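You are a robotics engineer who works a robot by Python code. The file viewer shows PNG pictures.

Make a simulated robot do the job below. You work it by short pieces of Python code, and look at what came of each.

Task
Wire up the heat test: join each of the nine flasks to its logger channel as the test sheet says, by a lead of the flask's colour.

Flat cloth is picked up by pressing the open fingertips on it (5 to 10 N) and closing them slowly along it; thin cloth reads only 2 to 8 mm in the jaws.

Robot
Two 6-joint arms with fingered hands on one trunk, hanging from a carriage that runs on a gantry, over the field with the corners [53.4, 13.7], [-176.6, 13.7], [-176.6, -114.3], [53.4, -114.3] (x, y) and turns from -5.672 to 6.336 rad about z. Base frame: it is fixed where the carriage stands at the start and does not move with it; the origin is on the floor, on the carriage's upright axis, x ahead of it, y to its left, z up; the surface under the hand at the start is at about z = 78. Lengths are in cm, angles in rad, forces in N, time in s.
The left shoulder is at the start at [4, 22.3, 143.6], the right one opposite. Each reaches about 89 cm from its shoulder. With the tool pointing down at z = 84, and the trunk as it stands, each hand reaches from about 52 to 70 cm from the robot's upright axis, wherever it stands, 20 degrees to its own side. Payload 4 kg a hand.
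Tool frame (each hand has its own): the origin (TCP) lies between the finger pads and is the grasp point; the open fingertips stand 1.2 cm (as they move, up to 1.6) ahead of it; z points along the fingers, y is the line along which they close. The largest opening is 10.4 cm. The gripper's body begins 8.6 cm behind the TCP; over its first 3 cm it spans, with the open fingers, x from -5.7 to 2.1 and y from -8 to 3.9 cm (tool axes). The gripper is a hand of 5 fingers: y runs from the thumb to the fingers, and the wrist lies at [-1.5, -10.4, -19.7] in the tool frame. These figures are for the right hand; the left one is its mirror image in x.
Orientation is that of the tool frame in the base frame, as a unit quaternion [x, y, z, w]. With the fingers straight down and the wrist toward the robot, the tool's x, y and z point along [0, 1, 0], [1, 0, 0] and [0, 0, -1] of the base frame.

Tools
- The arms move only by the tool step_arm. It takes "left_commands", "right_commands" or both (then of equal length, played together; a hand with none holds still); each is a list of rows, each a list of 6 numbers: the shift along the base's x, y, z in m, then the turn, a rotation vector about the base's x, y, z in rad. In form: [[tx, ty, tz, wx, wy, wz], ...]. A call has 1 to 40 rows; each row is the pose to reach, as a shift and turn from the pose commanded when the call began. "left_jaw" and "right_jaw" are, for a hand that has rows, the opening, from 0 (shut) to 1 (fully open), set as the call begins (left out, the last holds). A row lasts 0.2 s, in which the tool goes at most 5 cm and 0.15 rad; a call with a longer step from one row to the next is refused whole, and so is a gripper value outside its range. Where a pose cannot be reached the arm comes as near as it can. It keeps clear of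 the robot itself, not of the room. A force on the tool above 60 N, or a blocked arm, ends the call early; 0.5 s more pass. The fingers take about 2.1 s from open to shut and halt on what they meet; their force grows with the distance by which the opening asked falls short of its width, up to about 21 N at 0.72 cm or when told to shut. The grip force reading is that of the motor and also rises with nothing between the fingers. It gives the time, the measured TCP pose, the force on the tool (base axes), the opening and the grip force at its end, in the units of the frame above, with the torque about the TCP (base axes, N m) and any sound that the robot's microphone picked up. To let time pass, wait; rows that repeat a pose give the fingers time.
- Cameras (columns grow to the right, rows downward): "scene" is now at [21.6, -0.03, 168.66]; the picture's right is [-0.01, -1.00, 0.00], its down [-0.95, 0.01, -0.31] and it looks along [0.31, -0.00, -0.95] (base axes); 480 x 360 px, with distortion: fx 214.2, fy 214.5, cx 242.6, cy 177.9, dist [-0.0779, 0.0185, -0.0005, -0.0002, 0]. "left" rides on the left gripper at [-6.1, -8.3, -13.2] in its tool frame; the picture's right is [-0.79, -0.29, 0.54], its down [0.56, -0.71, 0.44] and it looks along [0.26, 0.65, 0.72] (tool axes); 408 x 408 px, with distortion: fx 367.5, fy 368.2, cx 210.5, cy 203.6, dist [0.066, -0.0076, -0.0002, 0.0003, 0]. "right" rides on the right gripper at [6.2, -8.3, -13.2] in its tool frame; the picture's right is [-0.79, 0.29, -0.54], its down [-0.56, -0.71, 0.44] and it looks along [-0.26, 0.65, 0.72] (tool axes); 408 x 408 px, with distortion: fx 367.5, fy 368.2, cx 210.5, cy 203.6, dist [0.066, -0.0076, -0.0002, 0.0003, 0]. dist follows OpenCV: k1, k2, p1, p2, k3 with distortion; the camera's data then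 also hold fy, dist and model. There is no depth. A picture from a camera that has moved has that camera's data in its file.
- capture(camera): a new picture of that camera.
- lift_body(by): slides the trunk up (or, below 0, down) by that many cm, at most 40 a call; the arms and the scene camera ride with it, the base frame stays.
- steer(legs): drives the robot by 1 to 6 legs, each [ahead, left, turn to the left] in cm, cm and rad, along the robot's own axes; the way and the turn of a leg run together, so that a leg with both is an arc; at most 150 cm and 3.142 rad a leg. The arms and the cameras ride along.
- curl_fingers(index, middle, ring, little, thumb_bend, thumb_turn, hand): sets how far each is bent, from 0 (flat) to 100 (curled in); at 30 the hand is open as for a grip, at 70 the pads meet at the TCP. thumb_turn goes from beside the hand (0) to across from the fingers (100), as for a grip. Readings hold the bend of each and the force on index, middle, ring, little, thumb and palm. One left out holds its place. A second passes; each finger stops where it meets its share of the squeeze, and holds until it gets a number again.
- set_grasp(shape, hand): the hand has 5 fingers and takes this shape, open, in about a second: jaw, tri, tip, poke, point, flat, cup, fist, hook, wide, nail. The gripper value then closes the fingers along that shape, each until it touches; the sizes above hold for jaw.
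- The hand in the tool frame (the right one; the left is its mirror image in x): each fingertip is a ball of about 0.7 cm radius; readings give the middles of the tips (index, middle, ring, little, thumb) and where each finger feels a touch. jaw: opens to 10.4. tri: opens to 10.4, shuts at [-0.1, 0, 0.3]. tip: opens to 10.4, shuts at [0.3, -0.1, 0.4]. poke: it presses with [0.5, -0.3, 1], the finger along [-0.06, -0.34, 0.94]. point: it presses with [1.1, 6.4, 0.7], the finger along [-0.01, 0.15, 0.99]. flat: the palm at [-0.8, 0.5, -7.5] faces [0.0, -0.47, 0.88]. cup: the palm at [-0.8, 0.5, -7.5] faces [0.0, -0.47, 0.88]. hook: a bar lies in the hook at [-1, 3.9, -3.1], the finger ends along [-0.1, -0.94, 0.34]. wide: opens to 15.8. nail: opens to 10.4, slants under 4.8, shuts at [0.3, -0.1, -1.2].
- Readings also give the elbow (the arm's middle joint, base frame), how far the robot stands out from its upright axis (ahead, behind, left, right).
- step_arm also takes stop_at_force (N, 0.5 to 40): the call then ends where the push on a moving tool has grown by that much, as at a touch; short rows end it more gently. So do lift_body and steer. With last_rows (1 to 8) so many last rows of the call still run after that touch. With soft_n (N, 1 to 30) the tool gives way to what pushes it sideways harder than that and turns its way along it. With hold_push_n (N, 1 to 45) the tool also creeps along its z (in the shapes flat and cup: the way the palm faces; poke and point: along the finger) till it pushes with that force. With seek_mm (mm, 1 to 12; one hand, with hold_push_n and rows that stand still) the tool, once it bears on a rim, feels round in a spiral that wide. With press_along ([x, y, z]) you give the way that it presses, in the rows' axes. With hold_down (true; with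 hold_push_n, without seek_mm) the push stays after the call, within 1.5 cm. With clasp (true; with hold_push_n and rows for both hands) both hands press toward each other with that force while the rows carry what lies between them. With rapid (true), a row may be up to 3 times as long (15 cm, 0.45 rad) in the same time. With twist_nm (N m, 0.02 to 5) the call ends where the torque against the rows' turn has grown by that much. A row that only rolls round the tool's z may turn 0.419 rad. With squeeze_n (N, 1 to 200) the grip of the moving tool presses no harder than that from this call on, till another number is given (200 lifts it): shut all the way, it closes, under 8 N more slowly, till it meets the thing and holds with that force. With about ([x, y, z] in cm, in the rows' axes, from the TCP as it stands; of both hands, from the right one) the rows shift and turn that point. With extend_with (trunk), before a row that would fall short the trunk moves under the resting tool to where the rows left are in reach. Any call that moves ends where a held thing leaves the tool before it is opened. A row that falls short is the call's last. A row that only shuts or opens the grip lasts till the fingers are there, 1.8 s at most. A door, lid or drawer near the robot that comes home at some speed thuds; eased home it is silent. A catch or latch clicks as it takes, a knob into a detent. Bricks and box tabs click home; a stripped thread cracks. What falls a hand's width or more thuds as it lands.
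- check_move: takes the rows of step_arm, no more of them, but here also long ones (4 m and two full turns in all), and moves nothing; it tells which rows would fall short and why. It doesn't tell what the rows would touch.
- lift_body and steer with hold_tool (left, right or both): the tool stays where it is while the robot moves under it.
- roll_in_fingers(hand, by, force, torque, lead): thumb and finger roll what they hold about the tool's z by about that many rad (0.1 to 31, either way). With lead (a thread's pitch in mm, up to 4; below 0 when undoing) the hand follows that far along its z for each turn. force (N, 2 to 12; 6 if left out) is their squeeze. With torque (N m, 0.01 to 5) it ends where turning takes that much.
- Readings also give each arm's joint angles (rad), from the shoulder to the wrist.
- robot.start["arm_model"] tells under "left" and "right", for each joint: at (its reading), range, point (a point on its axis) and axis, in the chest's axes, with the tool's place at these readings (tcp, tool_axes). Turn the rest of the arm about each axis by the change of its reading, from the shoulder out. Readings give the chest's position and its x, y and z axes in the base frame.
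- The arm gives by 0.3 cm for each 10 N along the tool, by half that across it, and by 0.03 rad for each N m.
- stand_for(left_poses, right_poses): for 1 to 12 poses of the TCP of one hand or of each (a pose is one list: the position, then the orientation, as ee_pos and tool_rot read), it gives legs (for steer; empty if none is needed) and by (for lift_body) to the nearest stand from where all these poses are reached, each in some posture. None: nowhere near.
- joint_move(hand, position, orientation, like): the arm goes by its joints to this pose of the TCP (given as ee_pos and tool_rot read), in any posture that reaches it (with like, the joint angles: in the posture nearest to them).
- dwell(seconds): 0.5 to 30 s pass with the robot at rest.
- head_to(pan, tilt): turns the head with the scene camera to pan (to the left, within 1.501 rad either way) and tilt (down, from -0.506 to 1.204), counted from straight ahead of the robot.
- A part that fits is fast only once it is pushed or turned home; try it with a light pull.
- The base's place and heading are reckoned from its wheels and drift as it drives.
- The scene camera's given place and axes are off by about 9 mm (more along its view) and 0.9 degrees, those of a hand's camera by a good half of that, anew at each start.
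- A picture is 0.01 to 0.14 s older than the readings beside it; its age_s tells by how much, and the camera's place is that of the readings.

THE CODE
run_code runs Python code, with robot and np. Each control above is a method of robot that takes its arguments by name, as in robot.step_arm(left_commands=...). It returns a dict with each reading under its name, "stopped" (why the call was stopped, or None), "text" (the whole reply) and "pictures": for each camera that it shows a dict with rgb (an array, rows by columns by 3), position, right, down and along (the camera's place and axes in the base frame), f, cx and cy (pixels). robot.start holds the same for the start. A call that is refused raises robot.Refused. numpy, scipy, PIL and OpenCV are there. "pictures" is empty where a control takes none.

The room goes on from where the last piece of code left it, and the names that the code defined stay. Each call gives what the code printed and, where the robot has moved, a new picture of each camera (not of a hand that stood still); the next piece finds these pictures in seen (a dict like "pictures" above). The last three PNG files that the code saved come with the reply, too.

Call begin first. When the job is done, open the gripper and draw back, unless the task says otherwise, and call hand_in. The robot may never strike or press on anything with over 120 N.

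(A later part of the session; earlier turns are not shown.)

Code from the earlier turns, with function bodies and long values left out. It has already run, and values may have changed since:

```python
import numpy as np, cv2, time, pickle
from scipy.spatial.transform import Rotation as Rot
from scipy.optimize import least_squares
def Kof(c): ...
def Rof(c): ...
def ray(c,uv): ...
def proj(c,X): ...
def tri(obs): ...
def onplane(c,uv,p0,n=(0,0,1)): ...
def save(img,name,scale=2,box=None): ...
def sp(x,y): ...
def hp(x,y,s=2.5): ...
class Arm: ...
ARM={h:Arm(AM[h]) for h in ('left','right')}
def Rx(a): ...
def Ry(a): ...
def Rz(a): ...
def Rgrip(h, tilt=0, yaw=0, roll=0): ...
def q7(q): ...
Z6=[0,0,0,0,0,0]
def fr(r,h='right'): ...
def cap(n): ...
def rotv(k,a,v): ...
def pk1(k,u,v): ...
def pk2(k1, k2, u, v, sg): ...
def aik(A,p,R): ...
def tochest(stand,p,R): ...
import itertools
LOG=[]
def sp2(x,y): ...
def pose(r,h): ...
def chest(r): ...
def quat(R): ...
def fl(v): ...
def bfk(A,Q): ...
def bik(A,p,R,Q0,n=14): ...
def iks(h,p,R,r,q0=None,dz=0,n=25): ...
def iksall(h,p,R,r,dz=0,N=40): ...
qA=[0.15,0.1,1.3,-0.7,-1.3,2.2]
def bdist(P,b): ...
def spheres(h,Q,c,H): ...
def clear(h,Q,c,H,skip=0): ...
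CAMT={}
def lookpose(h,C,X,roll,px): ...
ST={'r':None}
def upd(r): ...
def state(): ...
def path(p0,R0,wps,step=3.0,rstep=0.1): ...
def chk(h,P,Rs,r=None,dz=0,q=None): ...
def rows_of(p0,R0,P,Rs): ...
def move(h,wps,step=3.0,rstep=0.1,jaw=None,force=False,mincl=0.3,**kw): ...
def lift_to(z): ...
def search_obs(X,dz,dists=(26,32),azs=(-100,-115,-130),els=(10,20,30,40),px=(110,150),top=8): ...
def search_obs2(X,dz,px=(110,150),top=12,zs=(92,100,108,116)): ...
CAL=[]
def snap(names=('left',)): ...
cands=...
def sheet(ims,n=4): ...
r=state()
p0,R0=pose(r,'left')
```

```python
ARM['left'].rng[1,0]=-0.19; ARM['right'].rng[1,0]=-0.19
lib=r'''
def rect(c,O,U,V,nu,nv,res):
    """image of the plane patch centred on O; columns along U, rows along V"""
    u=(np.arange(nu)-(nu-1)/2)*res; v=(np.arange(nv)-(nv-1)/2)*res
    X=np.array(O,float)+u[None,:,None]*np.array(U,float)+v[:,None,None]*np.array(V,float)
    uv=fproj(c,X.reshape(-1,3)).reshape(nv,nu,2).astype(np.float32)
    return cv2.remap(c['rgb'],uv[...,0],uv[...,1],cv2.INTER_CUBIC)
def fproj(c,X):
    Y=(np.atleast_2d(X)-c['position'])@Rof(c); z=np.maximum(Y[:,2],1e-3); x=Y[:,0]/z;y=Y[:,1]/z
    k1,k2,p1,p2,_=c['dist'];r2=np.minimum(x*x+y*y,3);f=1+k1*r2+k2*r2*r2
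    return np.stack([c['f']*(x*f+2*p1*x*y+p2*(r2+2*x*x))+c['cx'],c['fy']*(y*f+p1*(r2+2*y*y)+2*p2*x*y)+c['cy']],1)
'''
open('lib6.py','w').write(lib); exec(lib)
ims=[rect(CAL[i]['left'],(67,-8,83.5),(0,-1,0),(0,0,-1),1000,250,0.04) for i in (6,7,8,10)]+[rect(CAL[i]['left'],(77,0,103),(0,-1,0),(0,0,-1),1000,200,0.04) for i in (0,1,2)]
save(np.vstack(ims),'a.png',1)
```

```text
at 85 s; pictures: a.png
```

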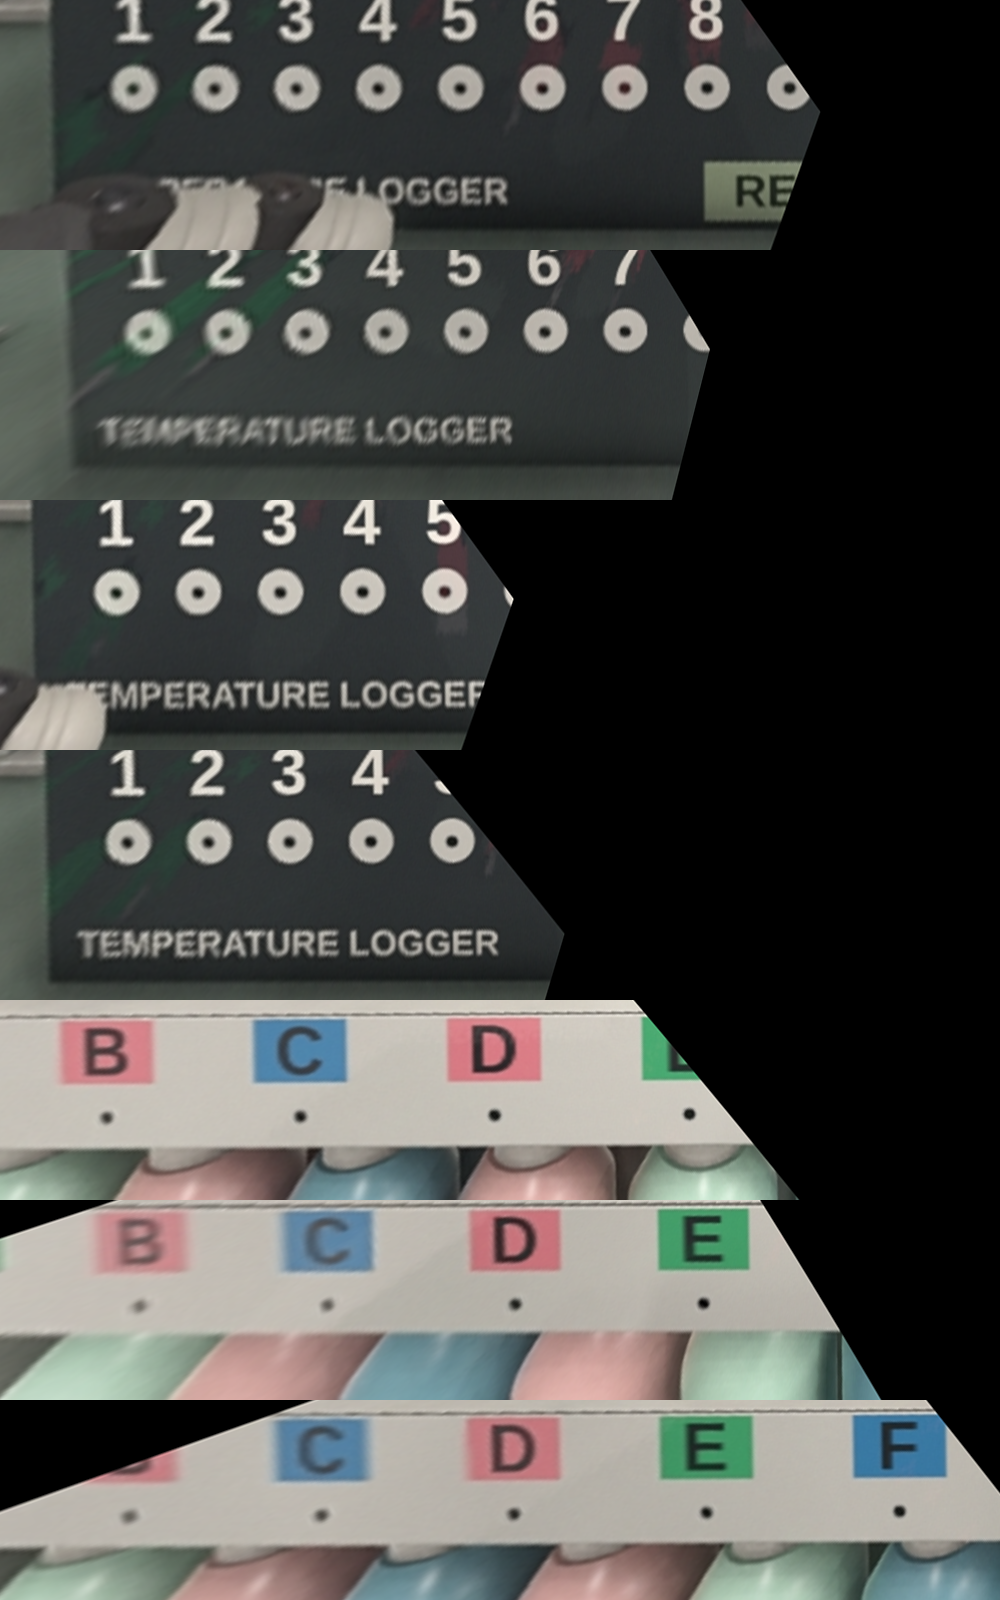

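```python
lib=r'''
def move(h,wps,step=3.0,rstep=0.1,jaw=None,force=False,mincl=0.3,**kw):
    if isinstance(wps,tuple): wps=[wps]
    p0,R0=pose(ST['r'],h); P,Rs=path(p0,R0,wps,step,rstep)
    Qs,Ms,cl,do=chk(h,P,Rs)
    if not force and (Ms.min()<0.0 or cl.min()<mincl or do.min()<0.5):
        raise RuntimeError(f'path check: margin {np.round(Ms,2)} clear {np.round(cl,1)} other {np.round(do,1)}')
    if not force:
        k=robot.check_move(**{h+'_commands':rows_of(p0,R0,P[:40],Rs[:40])})
        if 'every row is in reach' not in k: raise RuntimeError(k['text'])
    for i in range(0,len(P),40):
        a={h+'_commands':rows_of(p0,R0,P[i:i+40],Rs[i:i+40])}
        if jaw is not None: a[h+'_jaw']=float(jaw)
        r=upd(robot.step_arm(**a,**kw))
        if r['stopped']: print('STOPPED',r['stopped']); return r
        p0,R0=P[min(i+39,len(P)-1)],Rs[min(i+39,len(P)-1)]
    pe,Re=pose(r,h); e=np.linalg.norm(pe-P[-1])
    if e>0.6 and not kw: print('off by',pe-P[-1])
    return r
def disk(n,res,r):
    u=(np.arange(n)-(n-1)/2)*res; d=np.hypot(u[None],u[:,None]); return np.clip((r-d)/0.08+0.5,0,1)
RES=0.04
TPL={'L':(disk(61,RES,0.92)-disk(61,RES,0.23)).astype(np.float32),'R':(1-disk(31,RES,0.24)).astype(np.float32)}
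def inimg(c,uv,m=6): return m<uv[0]<c['rgb'].shape[1]-m and m<uv[1]<c['rgb'].shape[0]-m
def detect(c,X,kind,sr=1.2,thr=0.8):
    t=TPL[kind]; n=t.shape[0]+2*int(sr/RES)
    if not inimg(c,fproj(c,X)[0],0): return None
    g=rect(c,X,(0,-1,0),(0,0,-1),n,n,RES).astype(np.float32).min(2)
    m=cv2.matchTemplate(g,t,cv2.TM_CCOEFF_NORMED); j,i=np.unravel_index(m.argmax(),m.shape)
    if m.max()<thr or min(i,j)<1 or max(i,j)>m.shape[0]-2: return None
    w=g[j:j+t.shape[0],i:i+t.shape[0]]
    if w.max()-w.min()<35: return None
    di=0.5*(m[j,i-1]-m[j,i+1])/(m[j,i-1]-2*m[j,i]+m[j,i+1]); dj=0.5*(m[j-1,i]-m[j+1,i])/(m[j-1,i]-2*m[j,i]+m[j+1,i])
    k=(m.shape[0]-1)/2; Y=np.array(X,float)+[0,-(i+di-k)*RES,-(j+dj-k)*RES]
    rr=0.95 if kind=='L' else 0.5
    if not all(inimg(c,u,1) for u in fproj(c,Y+rr*np.array([[0,1,0],[0,-1,0],[0,0,1],[0,0,-1],[0,.7,.7],[0,-.7,.7],[0,.7,-.7],[0,-.7,-.7]]))): return None
    return fproj(c,Y)[0],float(m.max()),Y
LET='ABCDEFGHJ'
'''
open('lib7.py','w').write(lib); exec(lib)
r=state()
cands=[((56,-3,90),40,0,20),((56,-8,92),40,0,-20),((58,-8,94),45,-25,10),((58,-12,92),25,-25,-10),((56,-5,92),55,10,15),((52,-12,88),35,-15,15),((62,-8,102),45,-20,20),((64,-8,104),45,-10,-20),((66,0,102),35,0,15),((64,-12,102),25,-25,0),((68,8,100),25,0,0),((60,-5,98),60,0,0)]
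for p,t,y,ro in cands:
    try:
        move('left',(p,Rgrip('left',t,y,ro)))
        d=snap(('left','right'));CAL.append(d)
    except Exception as e: print(p,e)
SOCK={str(i+1):np.array([67,7.2-3.32*i,84.9]) for i in range(10)}
SOCK.update({l:np.array([77,15.6-7.75*(i-1),102.4]) for i,l in enumerate(LET)})
OBS=[]
for k,d in enumerate(CAL):
    o=[]
    for n,X in SOCK.items():
        e=detect(d['left'],X,'R' if n in LET else 'L',1.5)
        if e: OBS.append((k,n,e[0])); o.append((n,round(e[1],2),np.round(e[2][1:]-X[1:],2).tolist()))
    print(k,o)
```

```text
0 [('A', 0.95, [0.11, -0.17]), ('B', 0.96, [0.13, -0.12]), ('C', 0.96, [0.13, -0.07]), ('D', 0.97, [0.11, -0.01]), ('E', 0.98, [0.07, 0.03])]
1 [('A', 0.86, [-1.45, 0.31]), ('B', 0.91, [-1.2, 0.35]), ('C', 0.95, [-0.96, 0.39]), ('D', 0.96, [-0.72, 0.42]), ('E', 0.95, [-0.49, 0.46])]
2 [('B', 0.9, [-0.78, -0.07]), ('C', 0.93, [-0.72, -0.02]), ('D', 0.95, [-0.66, 0.03]), ('E', 0.96, [-0.61, 0.09]), ('F', 0.97, [-0.59, 0.14])]
3 [('B', 0.9, [-0.78, -0.07]), ('C', 0.93, [-0.72, -0.02]), ('D', 0.95, [-0.67, 0.03]), ('E', 0.96, [-0.62, 0.08]), ('F', 0.97, [-0.59, 0.14])]
4 [('B', 0.89, [-0.45, -0.14]), ('C', 0.94, [-0.45, -0.11]), ('D', 0.96, [-0.45, -0.08]), ('E', 0.96, [-0.46, -0.05]), ('F', 0.97, [-0.47, -0.02])]
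5 [('B', 0.9, [-0.45, -0.15]), ('C', 0.94, [-0.45, -0.12]), ('D', 0.95, [-0.45, -0.09]), ('E', 0.96, [-0.45, -0.05]), ('F', 0.97, [-0.47, -0.02])]
6 [('1', 0.96, [-0.56, 0.06]), ('2', 0.97, [-0.5, 0.07]), ('3', 0.97, [-0.44, 0.07]), ('4', 0.98, [-0.39, 0.08]), ('5', 0.98, [-0.35, 0.09]), ('6', 0.98, [-0.31, 0.09]), ('7', 0.98, [-0.27, 0.1]), ('8', 0.98, [-0.25, 0.11])]
7 [('1', 0.93, [-1.11, 0.3]), ('2', 0.94, [-0.96, 0.31]), ('3', 0.94, [-0.82, 0.32]), ('4', 0.94, [-0.69, 0.34]), ('5', 0.95, [-0.55, 0.35]), ('6', 0.95, [-0.42, 0.36]), ('7', 0.94, [-0.29, 0.38])]
8 [('1', 0.97, [0.13, -0.1]), ('2', 0.98, [0.18, -0.09]), ('3', 0.98, [0.22, -0.07]), ('4', 0.98, [0.25, -0.06]), ('5', 0.98, [0.29, -0.05])]
9 [('1', 0.95, [0.06, 0.24]), ('2', 0.95, [0.2, 0.24])]
10 [('1', 0.97, [-0.33, -0.09]), ('2', 0.97, [-0.25, -0.07]), ('3', 0.97, [-0.16, -0.06]), ('4', 0.97, [-0.09, -0.05]), ('5', 0.96, [-0.01, -0.03])]
11 [('1', 0.97, [-0.61, -0.2]), ('2', 0.97, [-0.51, -0.19]), ('3', 0.96, [-0.42, -0.19]), ('4', 0.96, [-0.33, -0.18])]
12 [('1', 0.96, [-0.07, 0.25]), ('2', 0.97, [-0.02, 0.28]), ('3', 0.97, [0.04, 0.31]), ('4', 0.97, [0.1, 0.34]), ('5', 0.97, [0.17, 0.36]), ('6', 0.97, [0.23, 0.39]), ('7', 0.97, [0.3, 0.42])]
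13 [('2', 0.91, [-0.47, -0.27]), ('4', 0.95, [-0.39, -0.19]), ('5', 0.98, [-0.34, -0.17]), ('6', 0.98, [-0.3, -0.15]), ('7', 0.98, [-0.26, -0.13]), ('D', 0.97, [-0.06, -0.58])]
14 [('1', 0.94, [-0.75, 0.37]), ('2', 0.95, [-0.66, 0.4]), ('3', 0.96, [-0.55, 0.44]), ('4', 0.95, [-0.46, 0.47]), ('5', 0.96, [-0.36, 0.51]), ('6', 0.95, [-0.25, 0.54]), ('7', 0.96, [-0.14, 0.58]), ('8', 0.96, [-0.03, 0.62])]
15 [('1', 0.96, [-0.75, 0.07]), ('2', 0.96, [-0.64, 0.06]), ('3', 0.96, [-0.53, 0.06]), ('4', 0.97, [-0.43, 0.05]), ('A', 0.95, [-0.11, -0.51]), ('B', 0.86, [-0.03, -0.51])]
16 [('1', 0.96, [-0.43, -0.48]), ('2', 0.97, [-0.37, -0.47]), ('3', 0.97, [-0.33, -0.46]), ('4', 0.98, [-0.29, -0.45]), ('5', 0.98, [-0.24, -0.43]), ('6', 0.98, [-0.21, -0.42])]
17 [('A', 0.92, [-0.19, -0.36]), ('B', 0.94, [-0.15, -0.31]), ('C', 0.96, [-0.11, -0.27]), ('D', 0.97, [-0.13, -0.23]), ('E', 0.98, [-0.16, -0.18])]
18 [('C', 0.97, [0.23, 0.04]), ('D', 0.97, [0.22, 0.09]), ('E', 0.98, [0.2, 0.13])]
19 [('A', 0.91, [-0.83, -0.06]), ('B', 0.95, [-0.62, -0.04]), ('C', 0.96, [-0.43, -0.02])]
20 [('B', 0.93, [-0.36, -0.25]), ('C', 0.95, [-0.34, -0.19]), ('D', 0.96, [-0.33, -0.13]), ('E', 0.98, [-0.32, -0.07])]
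21 [('A', 0.96, [-0.44, 0.27]), ('B', 0.97, [-0.15, 0.31])]
22 [('1', 0.95, [-0.5, 0.55]), ('2', 0.96, [-0.4, 0.55]), ('A', 0.94, [0.14, -0.19]), ('B', 0.96, [0.13, -0.17]), ('C', 0.97, [0.1, -0.15])]
at 112 s; pictures: scene, left
```

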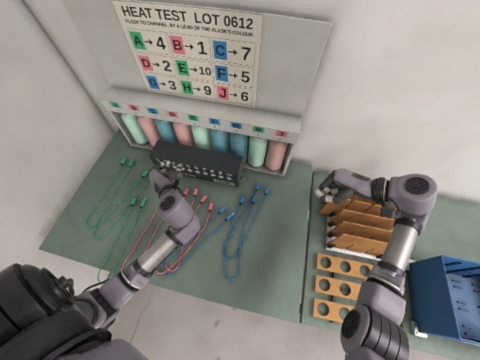

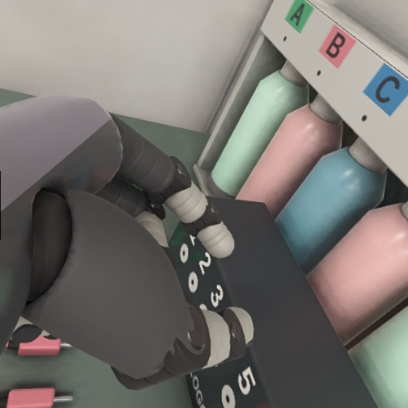

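```python
def corr(c,x):
    R=Rof(c); c2=dict(c); c2['position']=np.array(c['position'])+R@x[:3]; R2=R@Rot.from_rotvec(x[3:6]).as_matrix()
    c2['right'],c2['down'],c2['along']=R2.T; return c2
def socks(x):
    S={}
    for i in range(10): S[str(i+1)]=x[:3]+(i-4.5)*x[4]*np.array([np.sin(x[3]),-np.cos(x[3]),0])
    for i,l in enumerate(LET): S[l]=x[5:8]+(i-4)*x[9]*np.array([np.sin(x[8]),-np.cos(x[8]),0])
    return S
# nominal mount as the mean over all views
tm=np.mean([pose(d['st'],'left')[1].T@(d['left']['position']-pose(d['st'],'left')[0]) for d in CAL],0)
Rm=Rot.from_matrix([pose(d['st'],'left')[1].T@Rof(d['left']) for d in CAL]).mean().as_matrix()
print(tm,Rm)
def cam_ee(d,w=1):
    p,R=pose(d['st'],'left'); c=dict(d['left']); c['position']=w*(p+R@tm)+(1-w)*c['position']
    R1=Rof(c);R2=Rot.from_rotvec(w*Rot.from_matrix(R@Rm@R1.T).as_rotvec()).as_matrix()@R1
    c['right'],c['down'],c['along']=R2.T; return c
use=[o for o in OBS if not (o[0]==13 and o[1]=='2') and not (o[0]==15 and o[1]=='B')]
for w in (0,0.5,1):
    cams=[cam_ee(d,w) for d in CAL]
    def res(x):
        S=socks(x[6:]); cs=[corr(c,x[:6]) for c in cams]
        return np.concatenate([fproj(cs[k],S[n])[0]-uv for k,n,uv in use])
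    x0=np.r_[np.zeros(6),67,-7.7,84.9,0,3.35,77,-7.6,102.4,0,7.8]
    f=least_squares(res,x0,x_scale=[1]*3+[.02]*3+[1,1,1,.02,.1]*2); J=f.jac
    print(w,'rms',np.sqrt(np.mean(f.fun**2)),np.round(f.x,4)); print(np.sqrt(np.diag(np.linalg.inv(J.T@J)))*np.sqrt(np.mean(f.fun**2))*2)
    if w==0: XB=f.x.copy()
```

```text
[ -6.109  -8.285 -13.098] [[-0.789  0.558  0.257]
 [-0.289 -0.706  0.647]
 [ 0.542  0.436  0.718]]
0 rms 0.7821576114786641 [  0.173  -0.09    0.157  -0.002  -0.015   0.01   67.591  -7.3    83.84    0.002   3.411  77.633  -7.279 101.632   0.001   8.019]
[0.116 0.109 0.07  0.003 0.003 0.003 0.074 0.063 0.068 0.003 0.01  0.093 0.072 0.073 0.003 0.026]
0.5 rms 0.5710936108893594 [ -0.015  -0.048   0.031   0.001  -0.01    0.008  67.453  -7.361  84.027  -0.001   3.404  77.493  -7.314 101.762  -0.      8.02 ]
[0.084 0.08  0.051 0.002 0.002 0.002 0.054 0.046 0.05  0.002 0.007 0.068 0.053 0.053 0.002 0.019]
1 rms 0.8560691189335281 [ -0.205  -0.013  -0.103   0.004  -0.006   0.006  67.318  -7.422  84.212  -0.004   3.397  77.36   -7.346 101.894  -0.002   8.023]
[0.126 0.119 0.077 0.003 0.003 0.003 0.081 0.069 0.074 0.003 0.011 0.101 0.079 0.08  0.003 0.029]
at 112 s; pictures: none, as the robot has not moved
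```

```python
cams=[cam_ee(d,0.5) for d in CAL]; N=len(cams)
def socks2(y): return socks(np.r_[y[0],y[1],y[2],y[3],3.4,y[4],y[5],y[6],y[3],8.0])
def res(x):
    S=socks2(x[6:13]); E=x[13:].reshape(N,6); out=[]
    for k in range(N):
        c_=corr(cams[k],x[:6]+E[k]); o=[(n,uv) for kk,n,uv in use if kk==k]
        out.append(((fproj(c_,np.array([S[n] for n,_ in o]))-np.array([u for _,u in o]))/0.12).ravel())
    out.append((E/np.r_[[0.04]*3,[0.001]*3]).ravel()); out.append(x[:6]/np.r_[[0.3]*3,[0.008]*3])
    return np.concatenate(out)
x0=np.r_[np.zeros(6),67.45,-7.35,84,0,77.47,-7.33,101.75,np.zeros(6*N)]
f=least_squares(res,x0,x_scale='jac',loss='soft_l1',f_scale=2)
print(np.round(f.x[:13],4)); print(np.round(np.sqrt(np.diag(np.linalg.inv(f.jac.T@f.jac)))[:13],4))
print('img rms px',0.12*np.sqrt(np.mean(f.fun[:2*len(use)]**2)),'pose sd',f.x[13:].reshape(N,6).std(0)*[1,1,1,1000,1000,1000])
XL=f.x[:6].copy(); YS=f.x[6:13].copy(); SOCK=socks2(YS)
for n in SOCK: print(n,SOCK[n])
cR=CAL[0]['right']
for n,X in SOCK.items():
    e=detect(cR,X,'R' if n in LET else 'L',1.5,0.7)
    if e: print(n,round(e[1],2),e[2]-X, e[0]-fproj(cR,X)[0])
```

```text
[ -0.111  -0.031   0.032   0.003  -0.007   0.006  67.444  -7.335  84.074  -0.001  77.422  -7.323 101.866]
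[0.052 0.047 0.046 0.001 0.001 0.001 0.048 0.05  0.045 0.001 0.047 0.052 0.049]
img rms px 0.03114048204345675 pose sd [0.027 0.033 0.039 0.701 0.399 0.542]
1 [67.462  7.965 84.074]
2 [67.458  4.565 84.074]
3 [67.454  1.165 84.074]
4 [67.45  -2.235 84.074]
5 [67.446 -5.635 84.074]
6 [67.442 -9.035 84.074]
7 [ 67.438 -12.435  84.074]
8 [ 67.435 -15.835  84.074]
9 [ 67.431 -19.235  84.074]
10 [ 67.427 -22.635  84.074]
A [ 77.458  24.677 101.866]
B [ 77.449  16.677 101.866]
C [ 77.44    8.677 101.866]
D [ 77.431   0.677 101.866]
E [ 77.422  -7.323 101.866]
F [ 77.412 -15.323 101.866]
G [ 77.403 -23.323 101.866]
H [ 77.394 -31.323 101.866]
J [ 77.385 -39.323 101.866]
3 0.84 [ 0.     1.417 -0.103] [-2.158 -2.87 ]
4 0.85 [ 0.    1.17 -0.04] [-1.902 -2.761]
5 0.85 [ 0.     1.053 -0.009] [-1.826 -2.796]
6 0.86 [0.    0.866 0.021] [-1.605 -2.608]
7 0.87 [0.    0.762 0.074] [-1.499 -2.733]
8 0.9 [0.    0.652 0.118] [-1.359 -2.779]
9 0.9 [0.    0.54  0.153] [-1.186 -2.744]
10 0.92 [0.    0.435 0.186] [-0.993 -2.684]
C 0.78 [0.    1.45  0.377] [-2.669 -4.198]
D 0.82 [0.    1.173 0.379] [-2.444 -4.222]
E 0.9 [0.    0.886 0.403] [-2.053 -4.314]
F 0.91 [0.    0.672 0.407] [-1.709 -4.358]
G 0.93 [0.    0.451 0.431] [-1.101 -4.462]
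H 0.95 [0.    0.289 0.444] [-0.432 -4.556]
at 112 s; pictures: none, as the robot has not moved
```

```python
def camL(d): return corr(cam_ee(d,0.5),XL)
CC=[corr(cams[k],XL+f.x[13:].reshape(N,6)[k]) for k in range(N)]
# right camera
o=[(n,detect(cR,X,'R' if n in LET else 'L',1.8,0.8)) for n,X in SOCK.items()]; o=[(n,e[0]) for n,e in o if e]
g=least_squares(lambda x:np.r_[((fproj(corr(cR,x),np.array([SOCK[n] for n,_ in o]))-np.array([u for _,u in o]))/0.15).ravel(),x/np.r_[[0.3]*3,[0.008]*3]],np.zeros(6),x_scale='jac')
XR=g.x.copy();print(XR,np.round(g.fun*0.15,2))
ims=[]
for k,X in ((9,(62.4,12.8,79)),(10,(55,3.5,79)),(10,(59.5,-4.3,79)),(15,(62.4,12.8,79)),(11,(62.4,12.8,79)),(16,(60,-8.3,79))):
    u=fproj(CC[k],X)[0].astype(int); u=np.clip(u,50,358); print(k,u,CC[k]['position'])
    ims.append(cv2.resize(CC[k]['rgb'][u[1]-50:u[1]+50,u[0]-50:u[0]+50],None,fx=5,fy=5,interpolation=cv2.INTER_CUBIC))
save(sheet(ims,3),'a.png',1)
save(sheet([d['left'] for d in CAL[11:]]),'b.png',1)
```

```text
[-0.117  0.093  0.347 -0.007  0.004  0.008] [-0.05 -0.15  0.07  0.12 -0.05  0.02  0.01  0.06 -0.06 -0.12 -0.01  0.01  0.02  0.06  0.03  0.03  0.03 -0.03  0.03 -0.02  0.    0.02  0.08  0.   -0.02  0.01
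 -0.07 -0.03 -0.06  0.05  0.17 -0.13  0.08  0.14]
9 [224 279] [ 57.369  -0.236 102.223]
10 [149 256] [ 50.918 -13.036 101.578]
10 [239 343] [ 50.918 -13.036 101.578]
15 [205 269] [ 50.867 -17.18  101.977]
11 [226 259] [ 52.192 -15.621 100.31 ]
16 [288 295] [ 46.507 -22.577  99.646]
at 112 s; pictures: a.png, b.png
```

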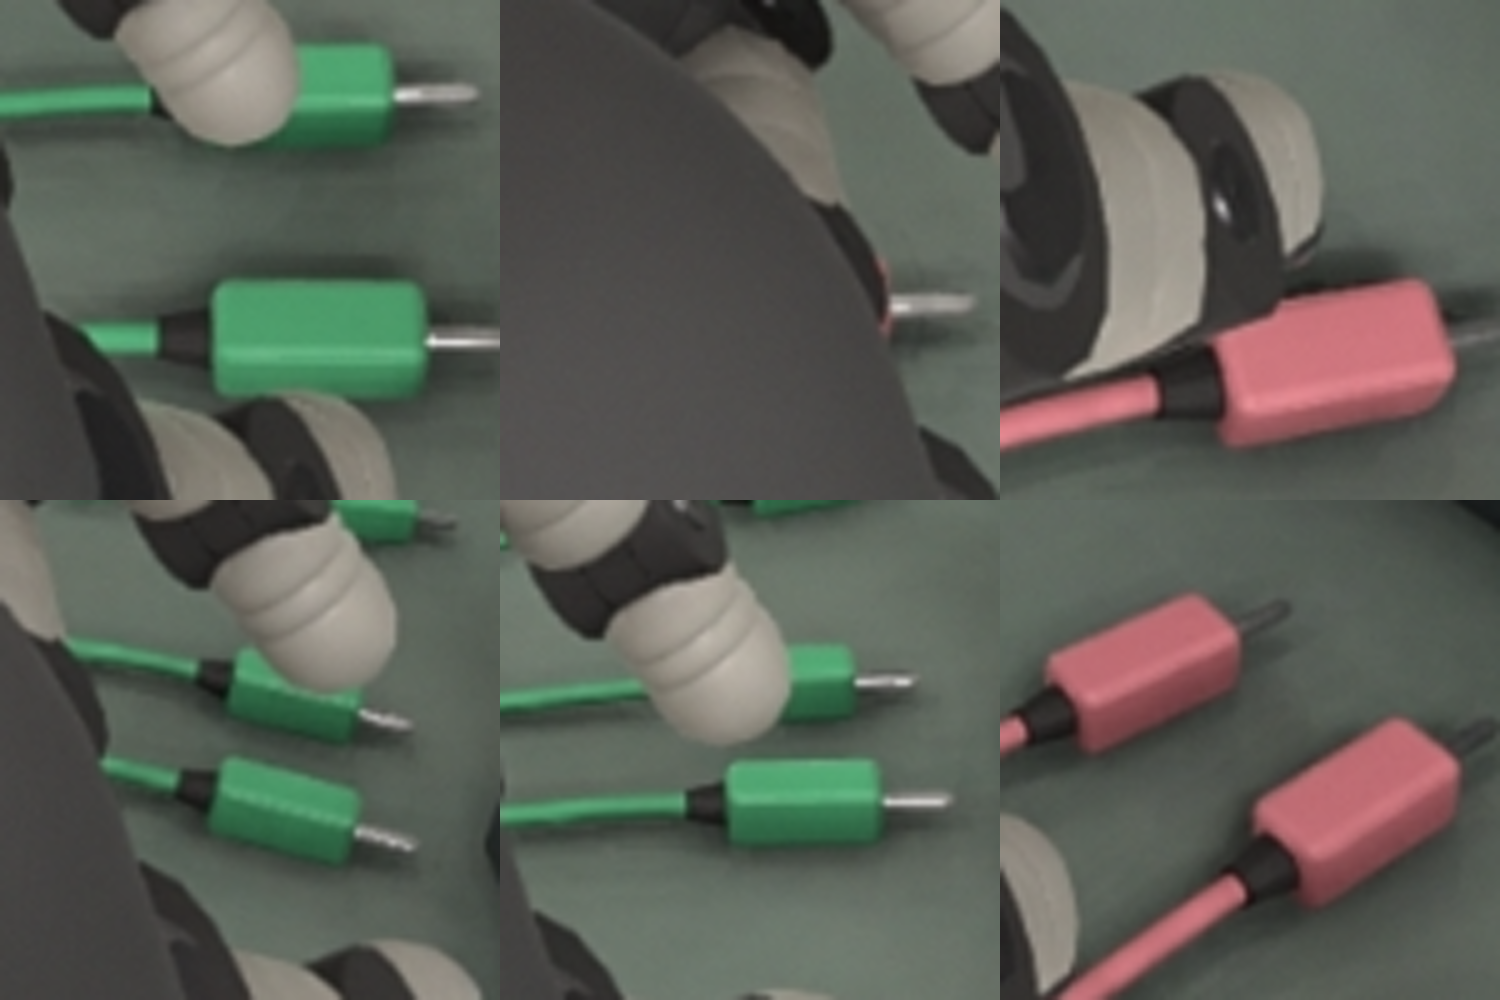

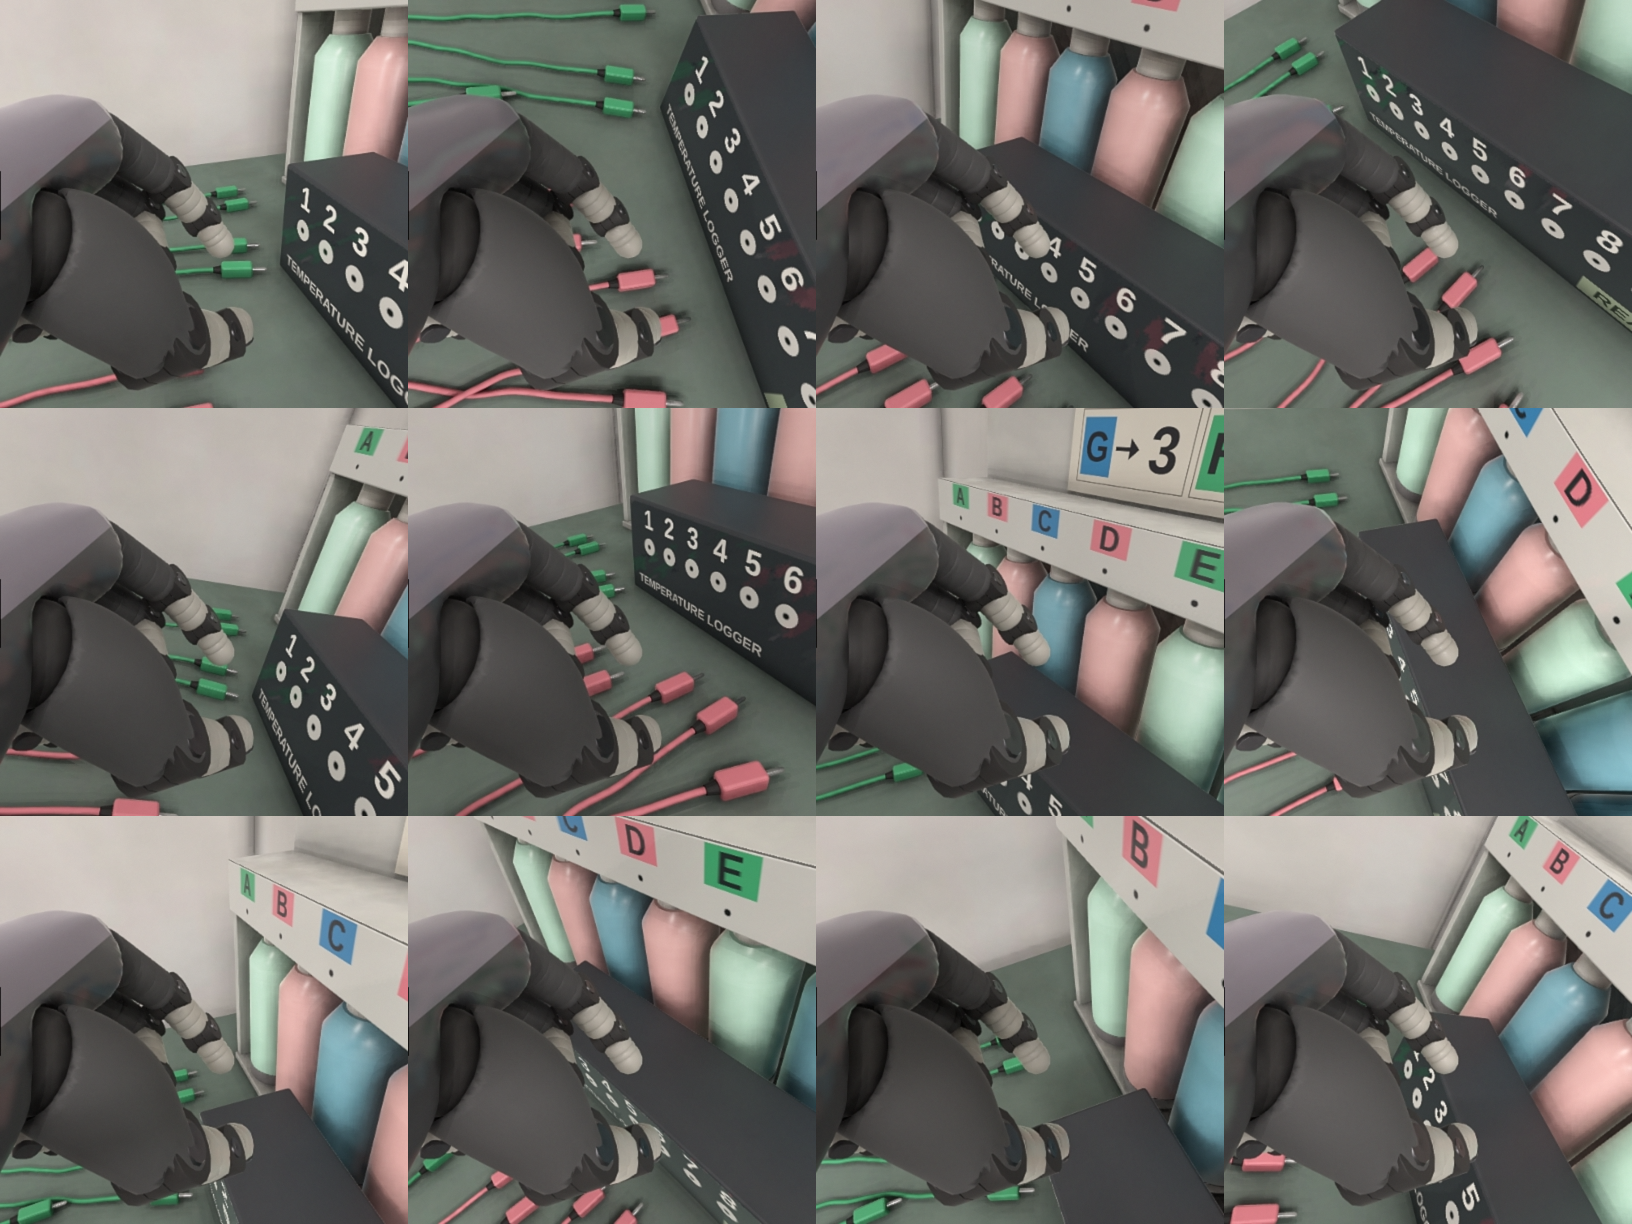

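```python
lib=r'''
def chroma(rgb,col):
    a=rgb.astype(np.float32);R,G,B=a[...,0],a[...,1],a[...,2];s=R+G+B+30
    if col=='g': return (G-R)/s, 0.155
    if col=='r': return (R-G)/s, 0.085
    if col=='b': return (B-R)/s, 0.15
def edgepts(c,col,uv,rad,up=4,thr=None):
    x0,y0=int(max(0,uv[0]-rad)),int(max(0,uv[1]-rad)); a=c['rgb'][y0:int(uv[1]+rad),x0:int(uv[0]+rad)]
    a=cv2.resize(a.astype(np.float32),None,fx=up,fy=up,interpolation=cv2.INTER_CUBIC)
    ch,t=chroma(cv2.GaussianBlur(a,(0,0),up*0.4),col); m=(ch>(thr or t)).astype(np.uint8)
    n,lab,st,cen=cv2.connectedComponentsWithStats(m)
    if n<2: return np.zeros((0,2))
    dt=cv2.distanceTransform(m,cv2.DIST_L2,3); yy,xx=np.mgrid[:m.shape[0],:m.shape[1]]
    sc=dt*np.exp(-((xx/up+x0-uv[0])**2+(yy/up+y0-uv[1])**2)/(2*(rad*0.3)**2))
    k=lab.ravel()[sc.argmax()]
    cs,_=cv2.findContours((lab==k).astype(np.uint8),cv2.RETR_EXTERNAL,cv2.CHAIN_APPROX_NONE)
    P=max(cs,key=len)[:,0,:].astype(float)
    tn=np.roll(P,-4,0)-np.roll(P,4,0); nr=np.stack([-tn[:,1],tn[:,0]],1); nr/=np.linalg.norm(nr,axis=1)[:,None]+1e-9
    if ((P-P.mean(0))*nr).sum()<0: nr=-nr
    ok=(P.min(1)>0)&(P[:,0]<m.shape[1]-1)&(P[:,1]<m.shape[0]-1)
    P=(P+0.5*nr+0.5)/up-0.5+[x0,y0]
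    return np.c_[P,nr][ok][::up]
def rays(c,uv):
    p=cv2.undistortPointsIter(np.array(uv,float)[:,None,:2].copy(),Kof(c),np.array(c['dist'],float),None,None,(3,30,1e-9))[:,0]
    d=np.c_[p,np.ones(len(p))]@Rof(c).T; return np.array(c['position'],float),d/np.linalg.norm(d,axis=1)[:,None]
def boxres(o,D,p,R,half,rr):
    """signed distance of rays from the outline of a rounded box"""
    o=(o-p)@R; D=D@R; h=np.array(half)-rr
    best=np.full(len(D),-9.)
    # support function in the plane across each ray
    e1=np.cross(D,[1,0,0]);e1/=np.linalg.norm(e1,axis=1)[:,None];e2=np.cross(D,e1)
    ns=[np.cross(D,a) for a in np.eye(3)]
    for sx in (-1,1):
        for sy in (-1,1):
            for sz in (-1,1):
                v=o-h*[sx,sy,sz]; ns.append(v-D*(D@v)[:,None])
    for i,n in enumerate(ns):
        n=n/(np.linalg.norm(n,axis=1)[:,None]+1e-12); d=n@o
        best=np.maximum(best,np.abs(d)-np.abs(n)@h)
    return best-rr
def plugR(yaw,pitch=0,roll=0): return Rz(yaw)@Ry(-pitch)@Rx(roll)
'''
open('lib8.py','w').write(lib); exec(lib)
X4=np.array([62.6,12.8,78.8]);E=[]
for k in (7,9,10,11,12,15):
    u=fproj(CC[k],X4)[0]; dist=np.linalg.norm(CC[k]['position']-X4)
    e=edgepts(CC[k],'g',u,2.6*367/dist); E.append((k,e,rays(CC[k],e)))
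def res(x): return np.concatenate([boxres(o,D,x[:3],plugR(x[3]),x[4:7],x[7]) for k,e,(o,D) in E])
g=least_squares(res,np.r_[X4,-20,1.6,.75,.75,.2],loss='cauchy',f_scale=0.03,x_scale=[1,1,1,20,1,1,1,1]);print(g.x,np.median(np.abs(g.fun)))
X3=np.array([59.6,-4.4,78.8]);E=[]
for k in (10,12,14,16):
    u=fproj(CC[k],X3)[0]; dist=np.linalg.norm(CC[k]['position']-X3)
    e=edgepts(CC[k],'r',u,2.6*367/dist); E.append((k,e,rays(CC[k],e)))
g2=least_squares(res,np.r_[X3,0,1.6,.75,.75,.2],loss='cauchy',f_scale=0.03,x_scale=[1,1,1,20,1,1,1,1]);print(g2.x,np.median(np.abs(g2.fun)))
def overlay(c,p,R,half=(1.6,.75,.75),rad=50,sc=5,pts=None,pin=1.4,cen=None,extra=None):
    u=np.clip(np.round(fproj(c,p)[0] if cen is None else cen).astype(int),rad,[c['rgb'].shape[1]-rad,c['rgb'].shape[0]-rad]); o=u-rad
    a=cv2.resize(c['rgb'][o[1]:o[1]+2*rad,o[0]:o[0]+2*rad],None,fx=sc,fy=sc,interpolation=cv2.INTER_CUBIC)
    T_=lambda q:tuple(np.round((q-o+0.5)*sc-0.5).astype(int).tolist())
    Cn=np.array(list(itertools.product((-1,1),repeat=3)))*half; U=fproj(c,p+Cn@R.T)
    for i in range(8):
        for j in range(i):
            if bin(i^j).count('1')==1: cv2.line(a,T_(U[i]),T_(U[j]),(255,255,0),1,cv2.LINE_AA)
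    for t in (0,pin):
        cv2.drawMarker(a,T_(fproj(c,p+R[:,0]*(half[0]+t))[0]),(255,0,255),cv2.MARKER_CROSS,9,1)
    if pts is not None:
        for q in pts: cv2.circle(a,T_(q[:2]),1,(0,255,255),-1)
    if extra is not None:
        for q in fproj(c,extra): cv2.drawMarker(a,T_(q),(255,0,0),cv2.MARKER_TILTED_CROSS,9,1)
    return a
import itertools
save(sheet([overlay(CC[k],g.x[:3],plugR(g.x[3]),g.x[4:7]) for k in (9,11,15)]+[overlay(CC[k],g2.x[:3],plugR(g2.x[3]),g2.x[4:7],pts=e) for k,e,_ in E[:2]+E[3:]],3),'a.png',1)
```

```text
[ 57.318  13.341  78.511 -17.487   7.268   0.517   0.45   -0.2  ] 0.01663629166525185
[60.864 -2.083 78.111 -3.506  3.131  2.784 -1.197 -0.684] 0.5955967956828637
at 112 s; pictures: a.png
```

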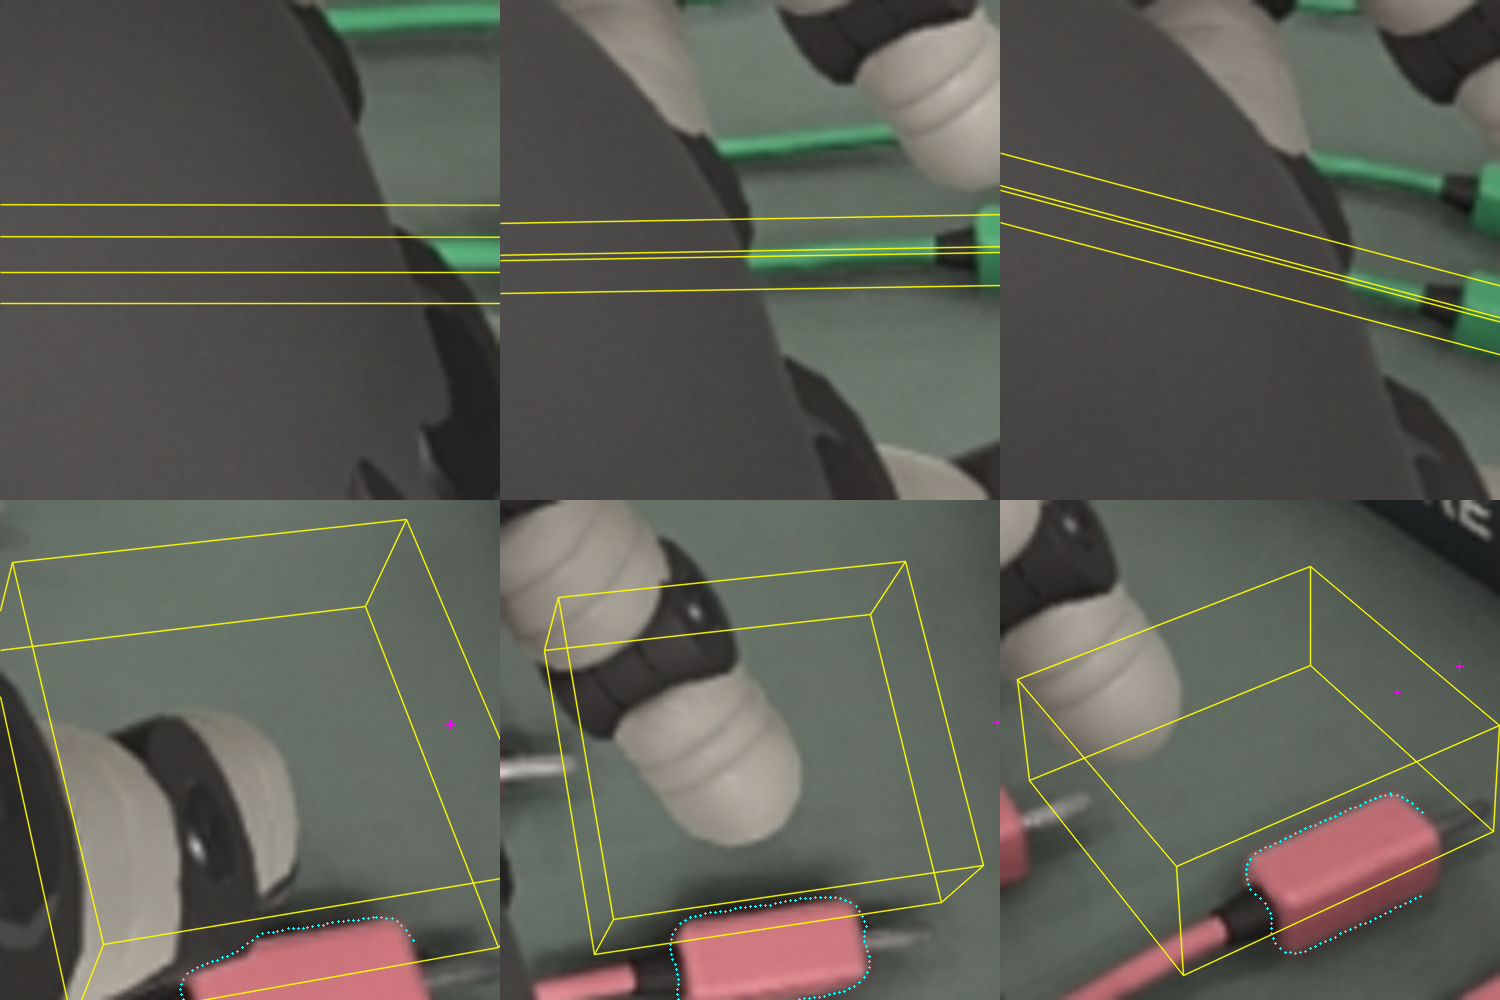

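```python
lib=r'''
from scipy.ndimage import map_coordinates, gaussian_filter
def refine(c,col,e):
    a=c['rgb'].astype(np.float32);R,G,B=a[...,0],a[...,1],a[...,2]
    ch={'g':G-R,'r':R-G,'b':B-R}[col]; ch=gaussian_filter(ch,0.5)
    t=np.arange(-2.5,1.51,0.1); P=e[:,None,:2]+t[None,:,None]*e[:,None,2:4]
    v=map_coordinates(ch,[P[...,1],P[...,0]],order=3,mode='nearest'); g=-np.gradient(v,axis=1)
    g=np.maximum(g-0.7*g.max(1)[:,None],0); tt=(g*t).sum(1)/(g.sum(1)+1e-9)
    e=e.copy(); e[:,:2]+=tt[:,None]*e[:,2:4]; return e
def cen_of(e):
    m=cv2.moments(e[:,:2].astype(np.float32)); return np.array([m['m10'],m['m01']])/m['m00']
'''
open('lib9.py','w').write(lib); exec(lib)
def multi(X,col,ks,yaw):
    global E
    for it in range(2):
        E=[]
        for k in ks:
            u=fproj(CC[k],X)[0]; dist=np.linalg.norm(CC[k]['position']-X)
            e=refine(CC[k],col,edgepts(CC[k],col,u,3.6*367/dist)); E.append((k,e,rays(CC[k],e)))
        X,err=tri([(CC[k],cen_of(e)) for k,e,_ in E]); print(X,err)
    g=least_squares(res,np.r_[X,yaw,1.5,.72,.72,.2],loss='cauchy',f_scale=0.04,x_scale=[1,1,1,20,1,1,1,1],bounds=([0,-50,77,-90,1.2,.5,.5,.05],[90,50,80,90,2,1,1,.4]));print(g.x,np.median(np.abs(g.fun)))
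    return g,E
g,E4=multi(np.array([63,11.8,78.8]),'g',(7,9,10,11,12,15),-18)
g2,E3=multi(np.array([60,-5.5,78.8]),'r',(10,12,14,16),0)
save(sheet([overlay(CC[k],g.x[:3],plugR(g.x[3]),g.x[4:7],pts=e) for k,e,_ in (E4[1],E4[3],E4[5])]+[overlay(CC[k],g2.x[:3],plugR(g2.x[3]),g2.x[4:7],pts=e) for k,e,_ in E3[:2]+E3[3:]],3),'a.png',1)
```

```text
[62.902 11.533 78.571] [0.04, 0.03, 0.01, 0.01, 0.01, 0.01]
[62.902 11.533 78.571] [0.04, 0.03, 0.01, 0.01, 0.01, 0.01]
[ 62.906  11.545  78.56  -17.52    1.47    0.654   0.646   0.306] 0.006833713380274886
[60.087 -5.668 78.616] [0.05, 0.04, 0.06, 0.03]
[60.087 -5.668 78.616] [0.05, 0.04, 0.06, 0.03]
[60.091 -5.627 78.538 -3.412  1.458  0.645  0.645  0.244] 0.008616082913278117
at 112 s; pictures: a.png
```

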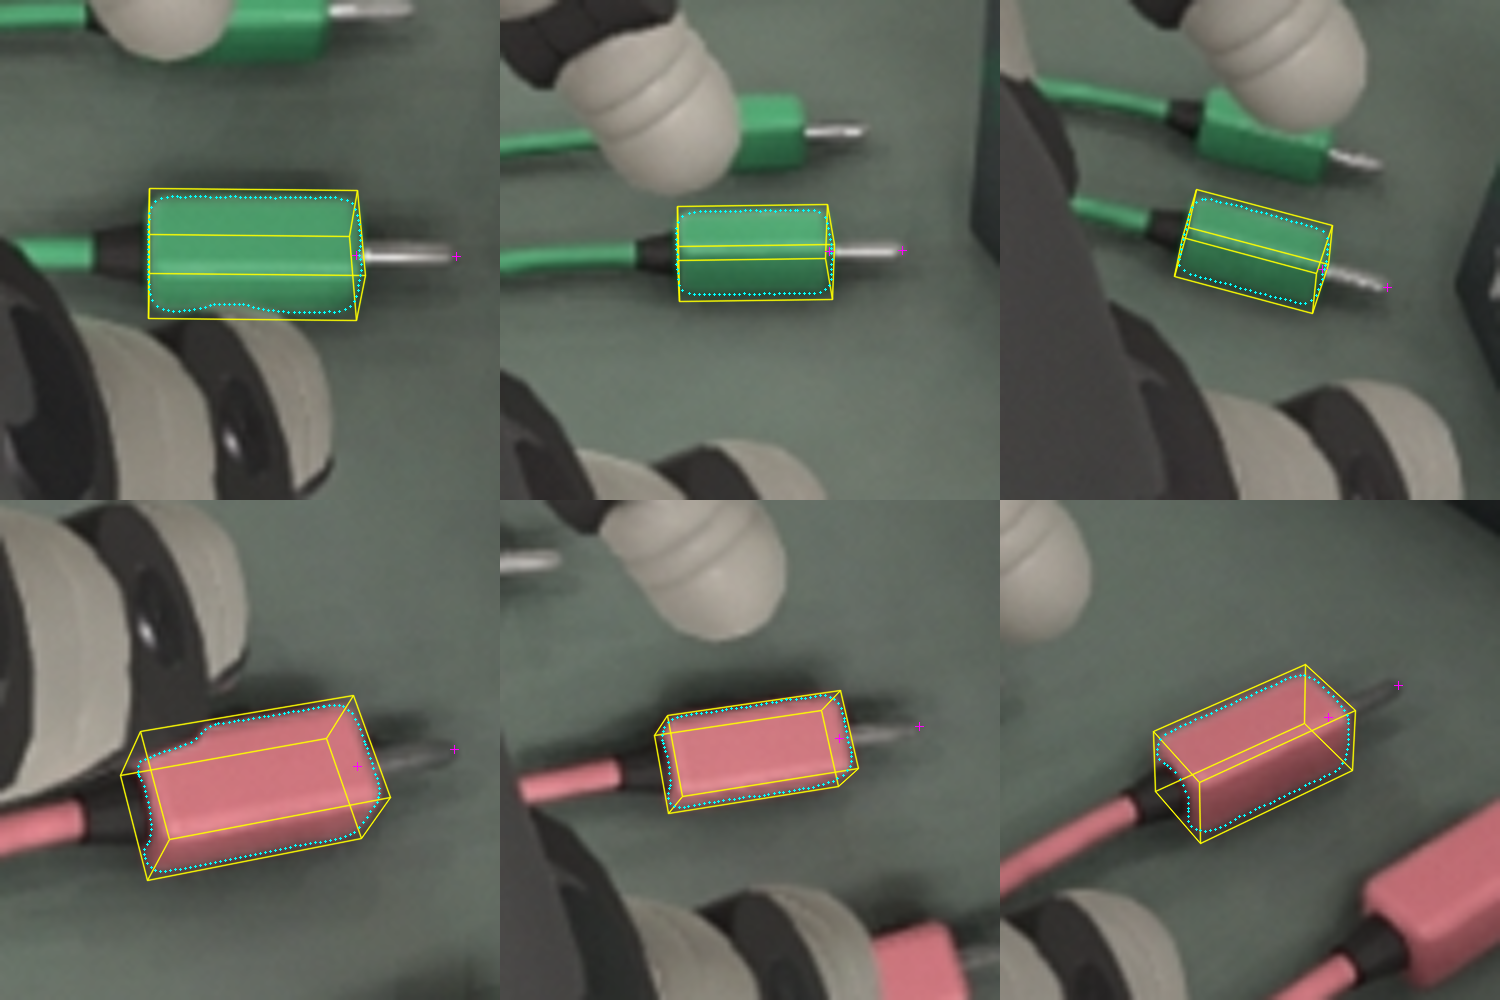

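```python
lib=r'''
HALF=np.array([1.465,0.648,0.648]); RRAD=0.27; ZP=78.55; PIN=1.4
def camL(d): return corr(cam_ee(d,0.5),XL)
def camR(d): return corr(d['right'],XR)
def toolL(d):
    """tool pose, averaged from the reading and the picture's pose"""
    c=cam_ee(d,0.5); R=Rof(c)@Rm.T; return c['position']-R@tm,R
def locate(c,col,X,yaw,free=False,rad=3.0):
    X=np.array([X[0],X[1],X[2] if len(X)>2 else ZP],float)
    for it in range(2):
        u=fproj(c,X)[0]; dist=np.linalg.norm(c['position']-X)
        e=refine(c,col,edgepts(c,col,u,rad*367/dist)); X=onplane(c,cen_of(e),float(X[2]))
    o,D=rays(c,e); best=None
    for y0 in (yaw,yaw-20,yaw+20):
        g=least_squares(lambda x:boxres(o,D,np.r_[x[:2],X[2]],plugR(x[2]),HALF,RRAD),np.r_[X[:2],y0],loss='cauchy',f_scale=0.04,x_scale=[1,1,20])
        if best is None or g.cost<best.cost: best=g
    g=best
    return dict(p=np.r_[g.x[:2],X[2]],yaw=g.x[2],R=plugR(g.x[2]),e=e,inl=float((np.abs(g.fun)<0.04).mean()),col=col)
yg=np.array([-0.72,3.0,0.1]);yg/=np.linalg.norm(yg);xg=np.cross(yg,[0,0,1]);xg/=np.linalg.norm(xg)
GF=np.array([xg,yg,np.cross(xg,yg)]).T; GP=np.array([-0.33,-0.06,0.36])
def gpose(X,yaw,tilt,roll=0):
    """tool pose that puts the middle between the two fingertips at X"""
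    R=Rgrip('left',tilt,yaw,roll)@GF.T; return np.array(X,float)-R@GP,R
def tips(r):
    p,R=pose(r,'left'); F=np.array(r['left_fingertips']); return p+F[[0,4]]@R.T
def brief(r): print('t',r['time_s'],'stop',r['stopped'] if 'stopped' in r else None,'ee',r['left_ee_pos'],'F',r.get('left_mean force',r['left_force']),'w',r['left_width'],'ff',r['left_finger forces'],'tips',r['left_fingertips'][0],r['left_fingertips'][4],{k:v for k,v in r.items() if 'sound' in k or 'heard' in k or 'seek' in k})
'''
open('lib10.py','w').write(lib); exec(lib)
r=state()
move('left',gpose((52,1,84),-8,30))
d=snap(('left','right')); c=camL(d)
pl=locate(c,'r',(55.2,2.6),-8); print(pl['p'],pl['yaw'],pl['inl'])
p2=locate(c,'r',(54.8,-1.5),-8); print(p2['p'],p2['yaw'],p2['inl'])
save(np.hstack([overlay(c,pl['p'],pl['R'],HALF,pts=pl['e']),overlay(c,p2['p'],p2['R'],HALF,pts=p2['e'])]),'a.png',1)
print(d['st']['left_joint angles'])
```

```text
[55.414  2.696 78.55 ] -7.210551593755668 0.9727891156462585
[54.889 -1.465 78.55 ] -7.222907406272606 0.9763313609467456
[-0.426, 0.367, 0.0, 1.895, -0.403, -1.473, 2.471]
at 114 s; pictures: scene, left, a.png
```

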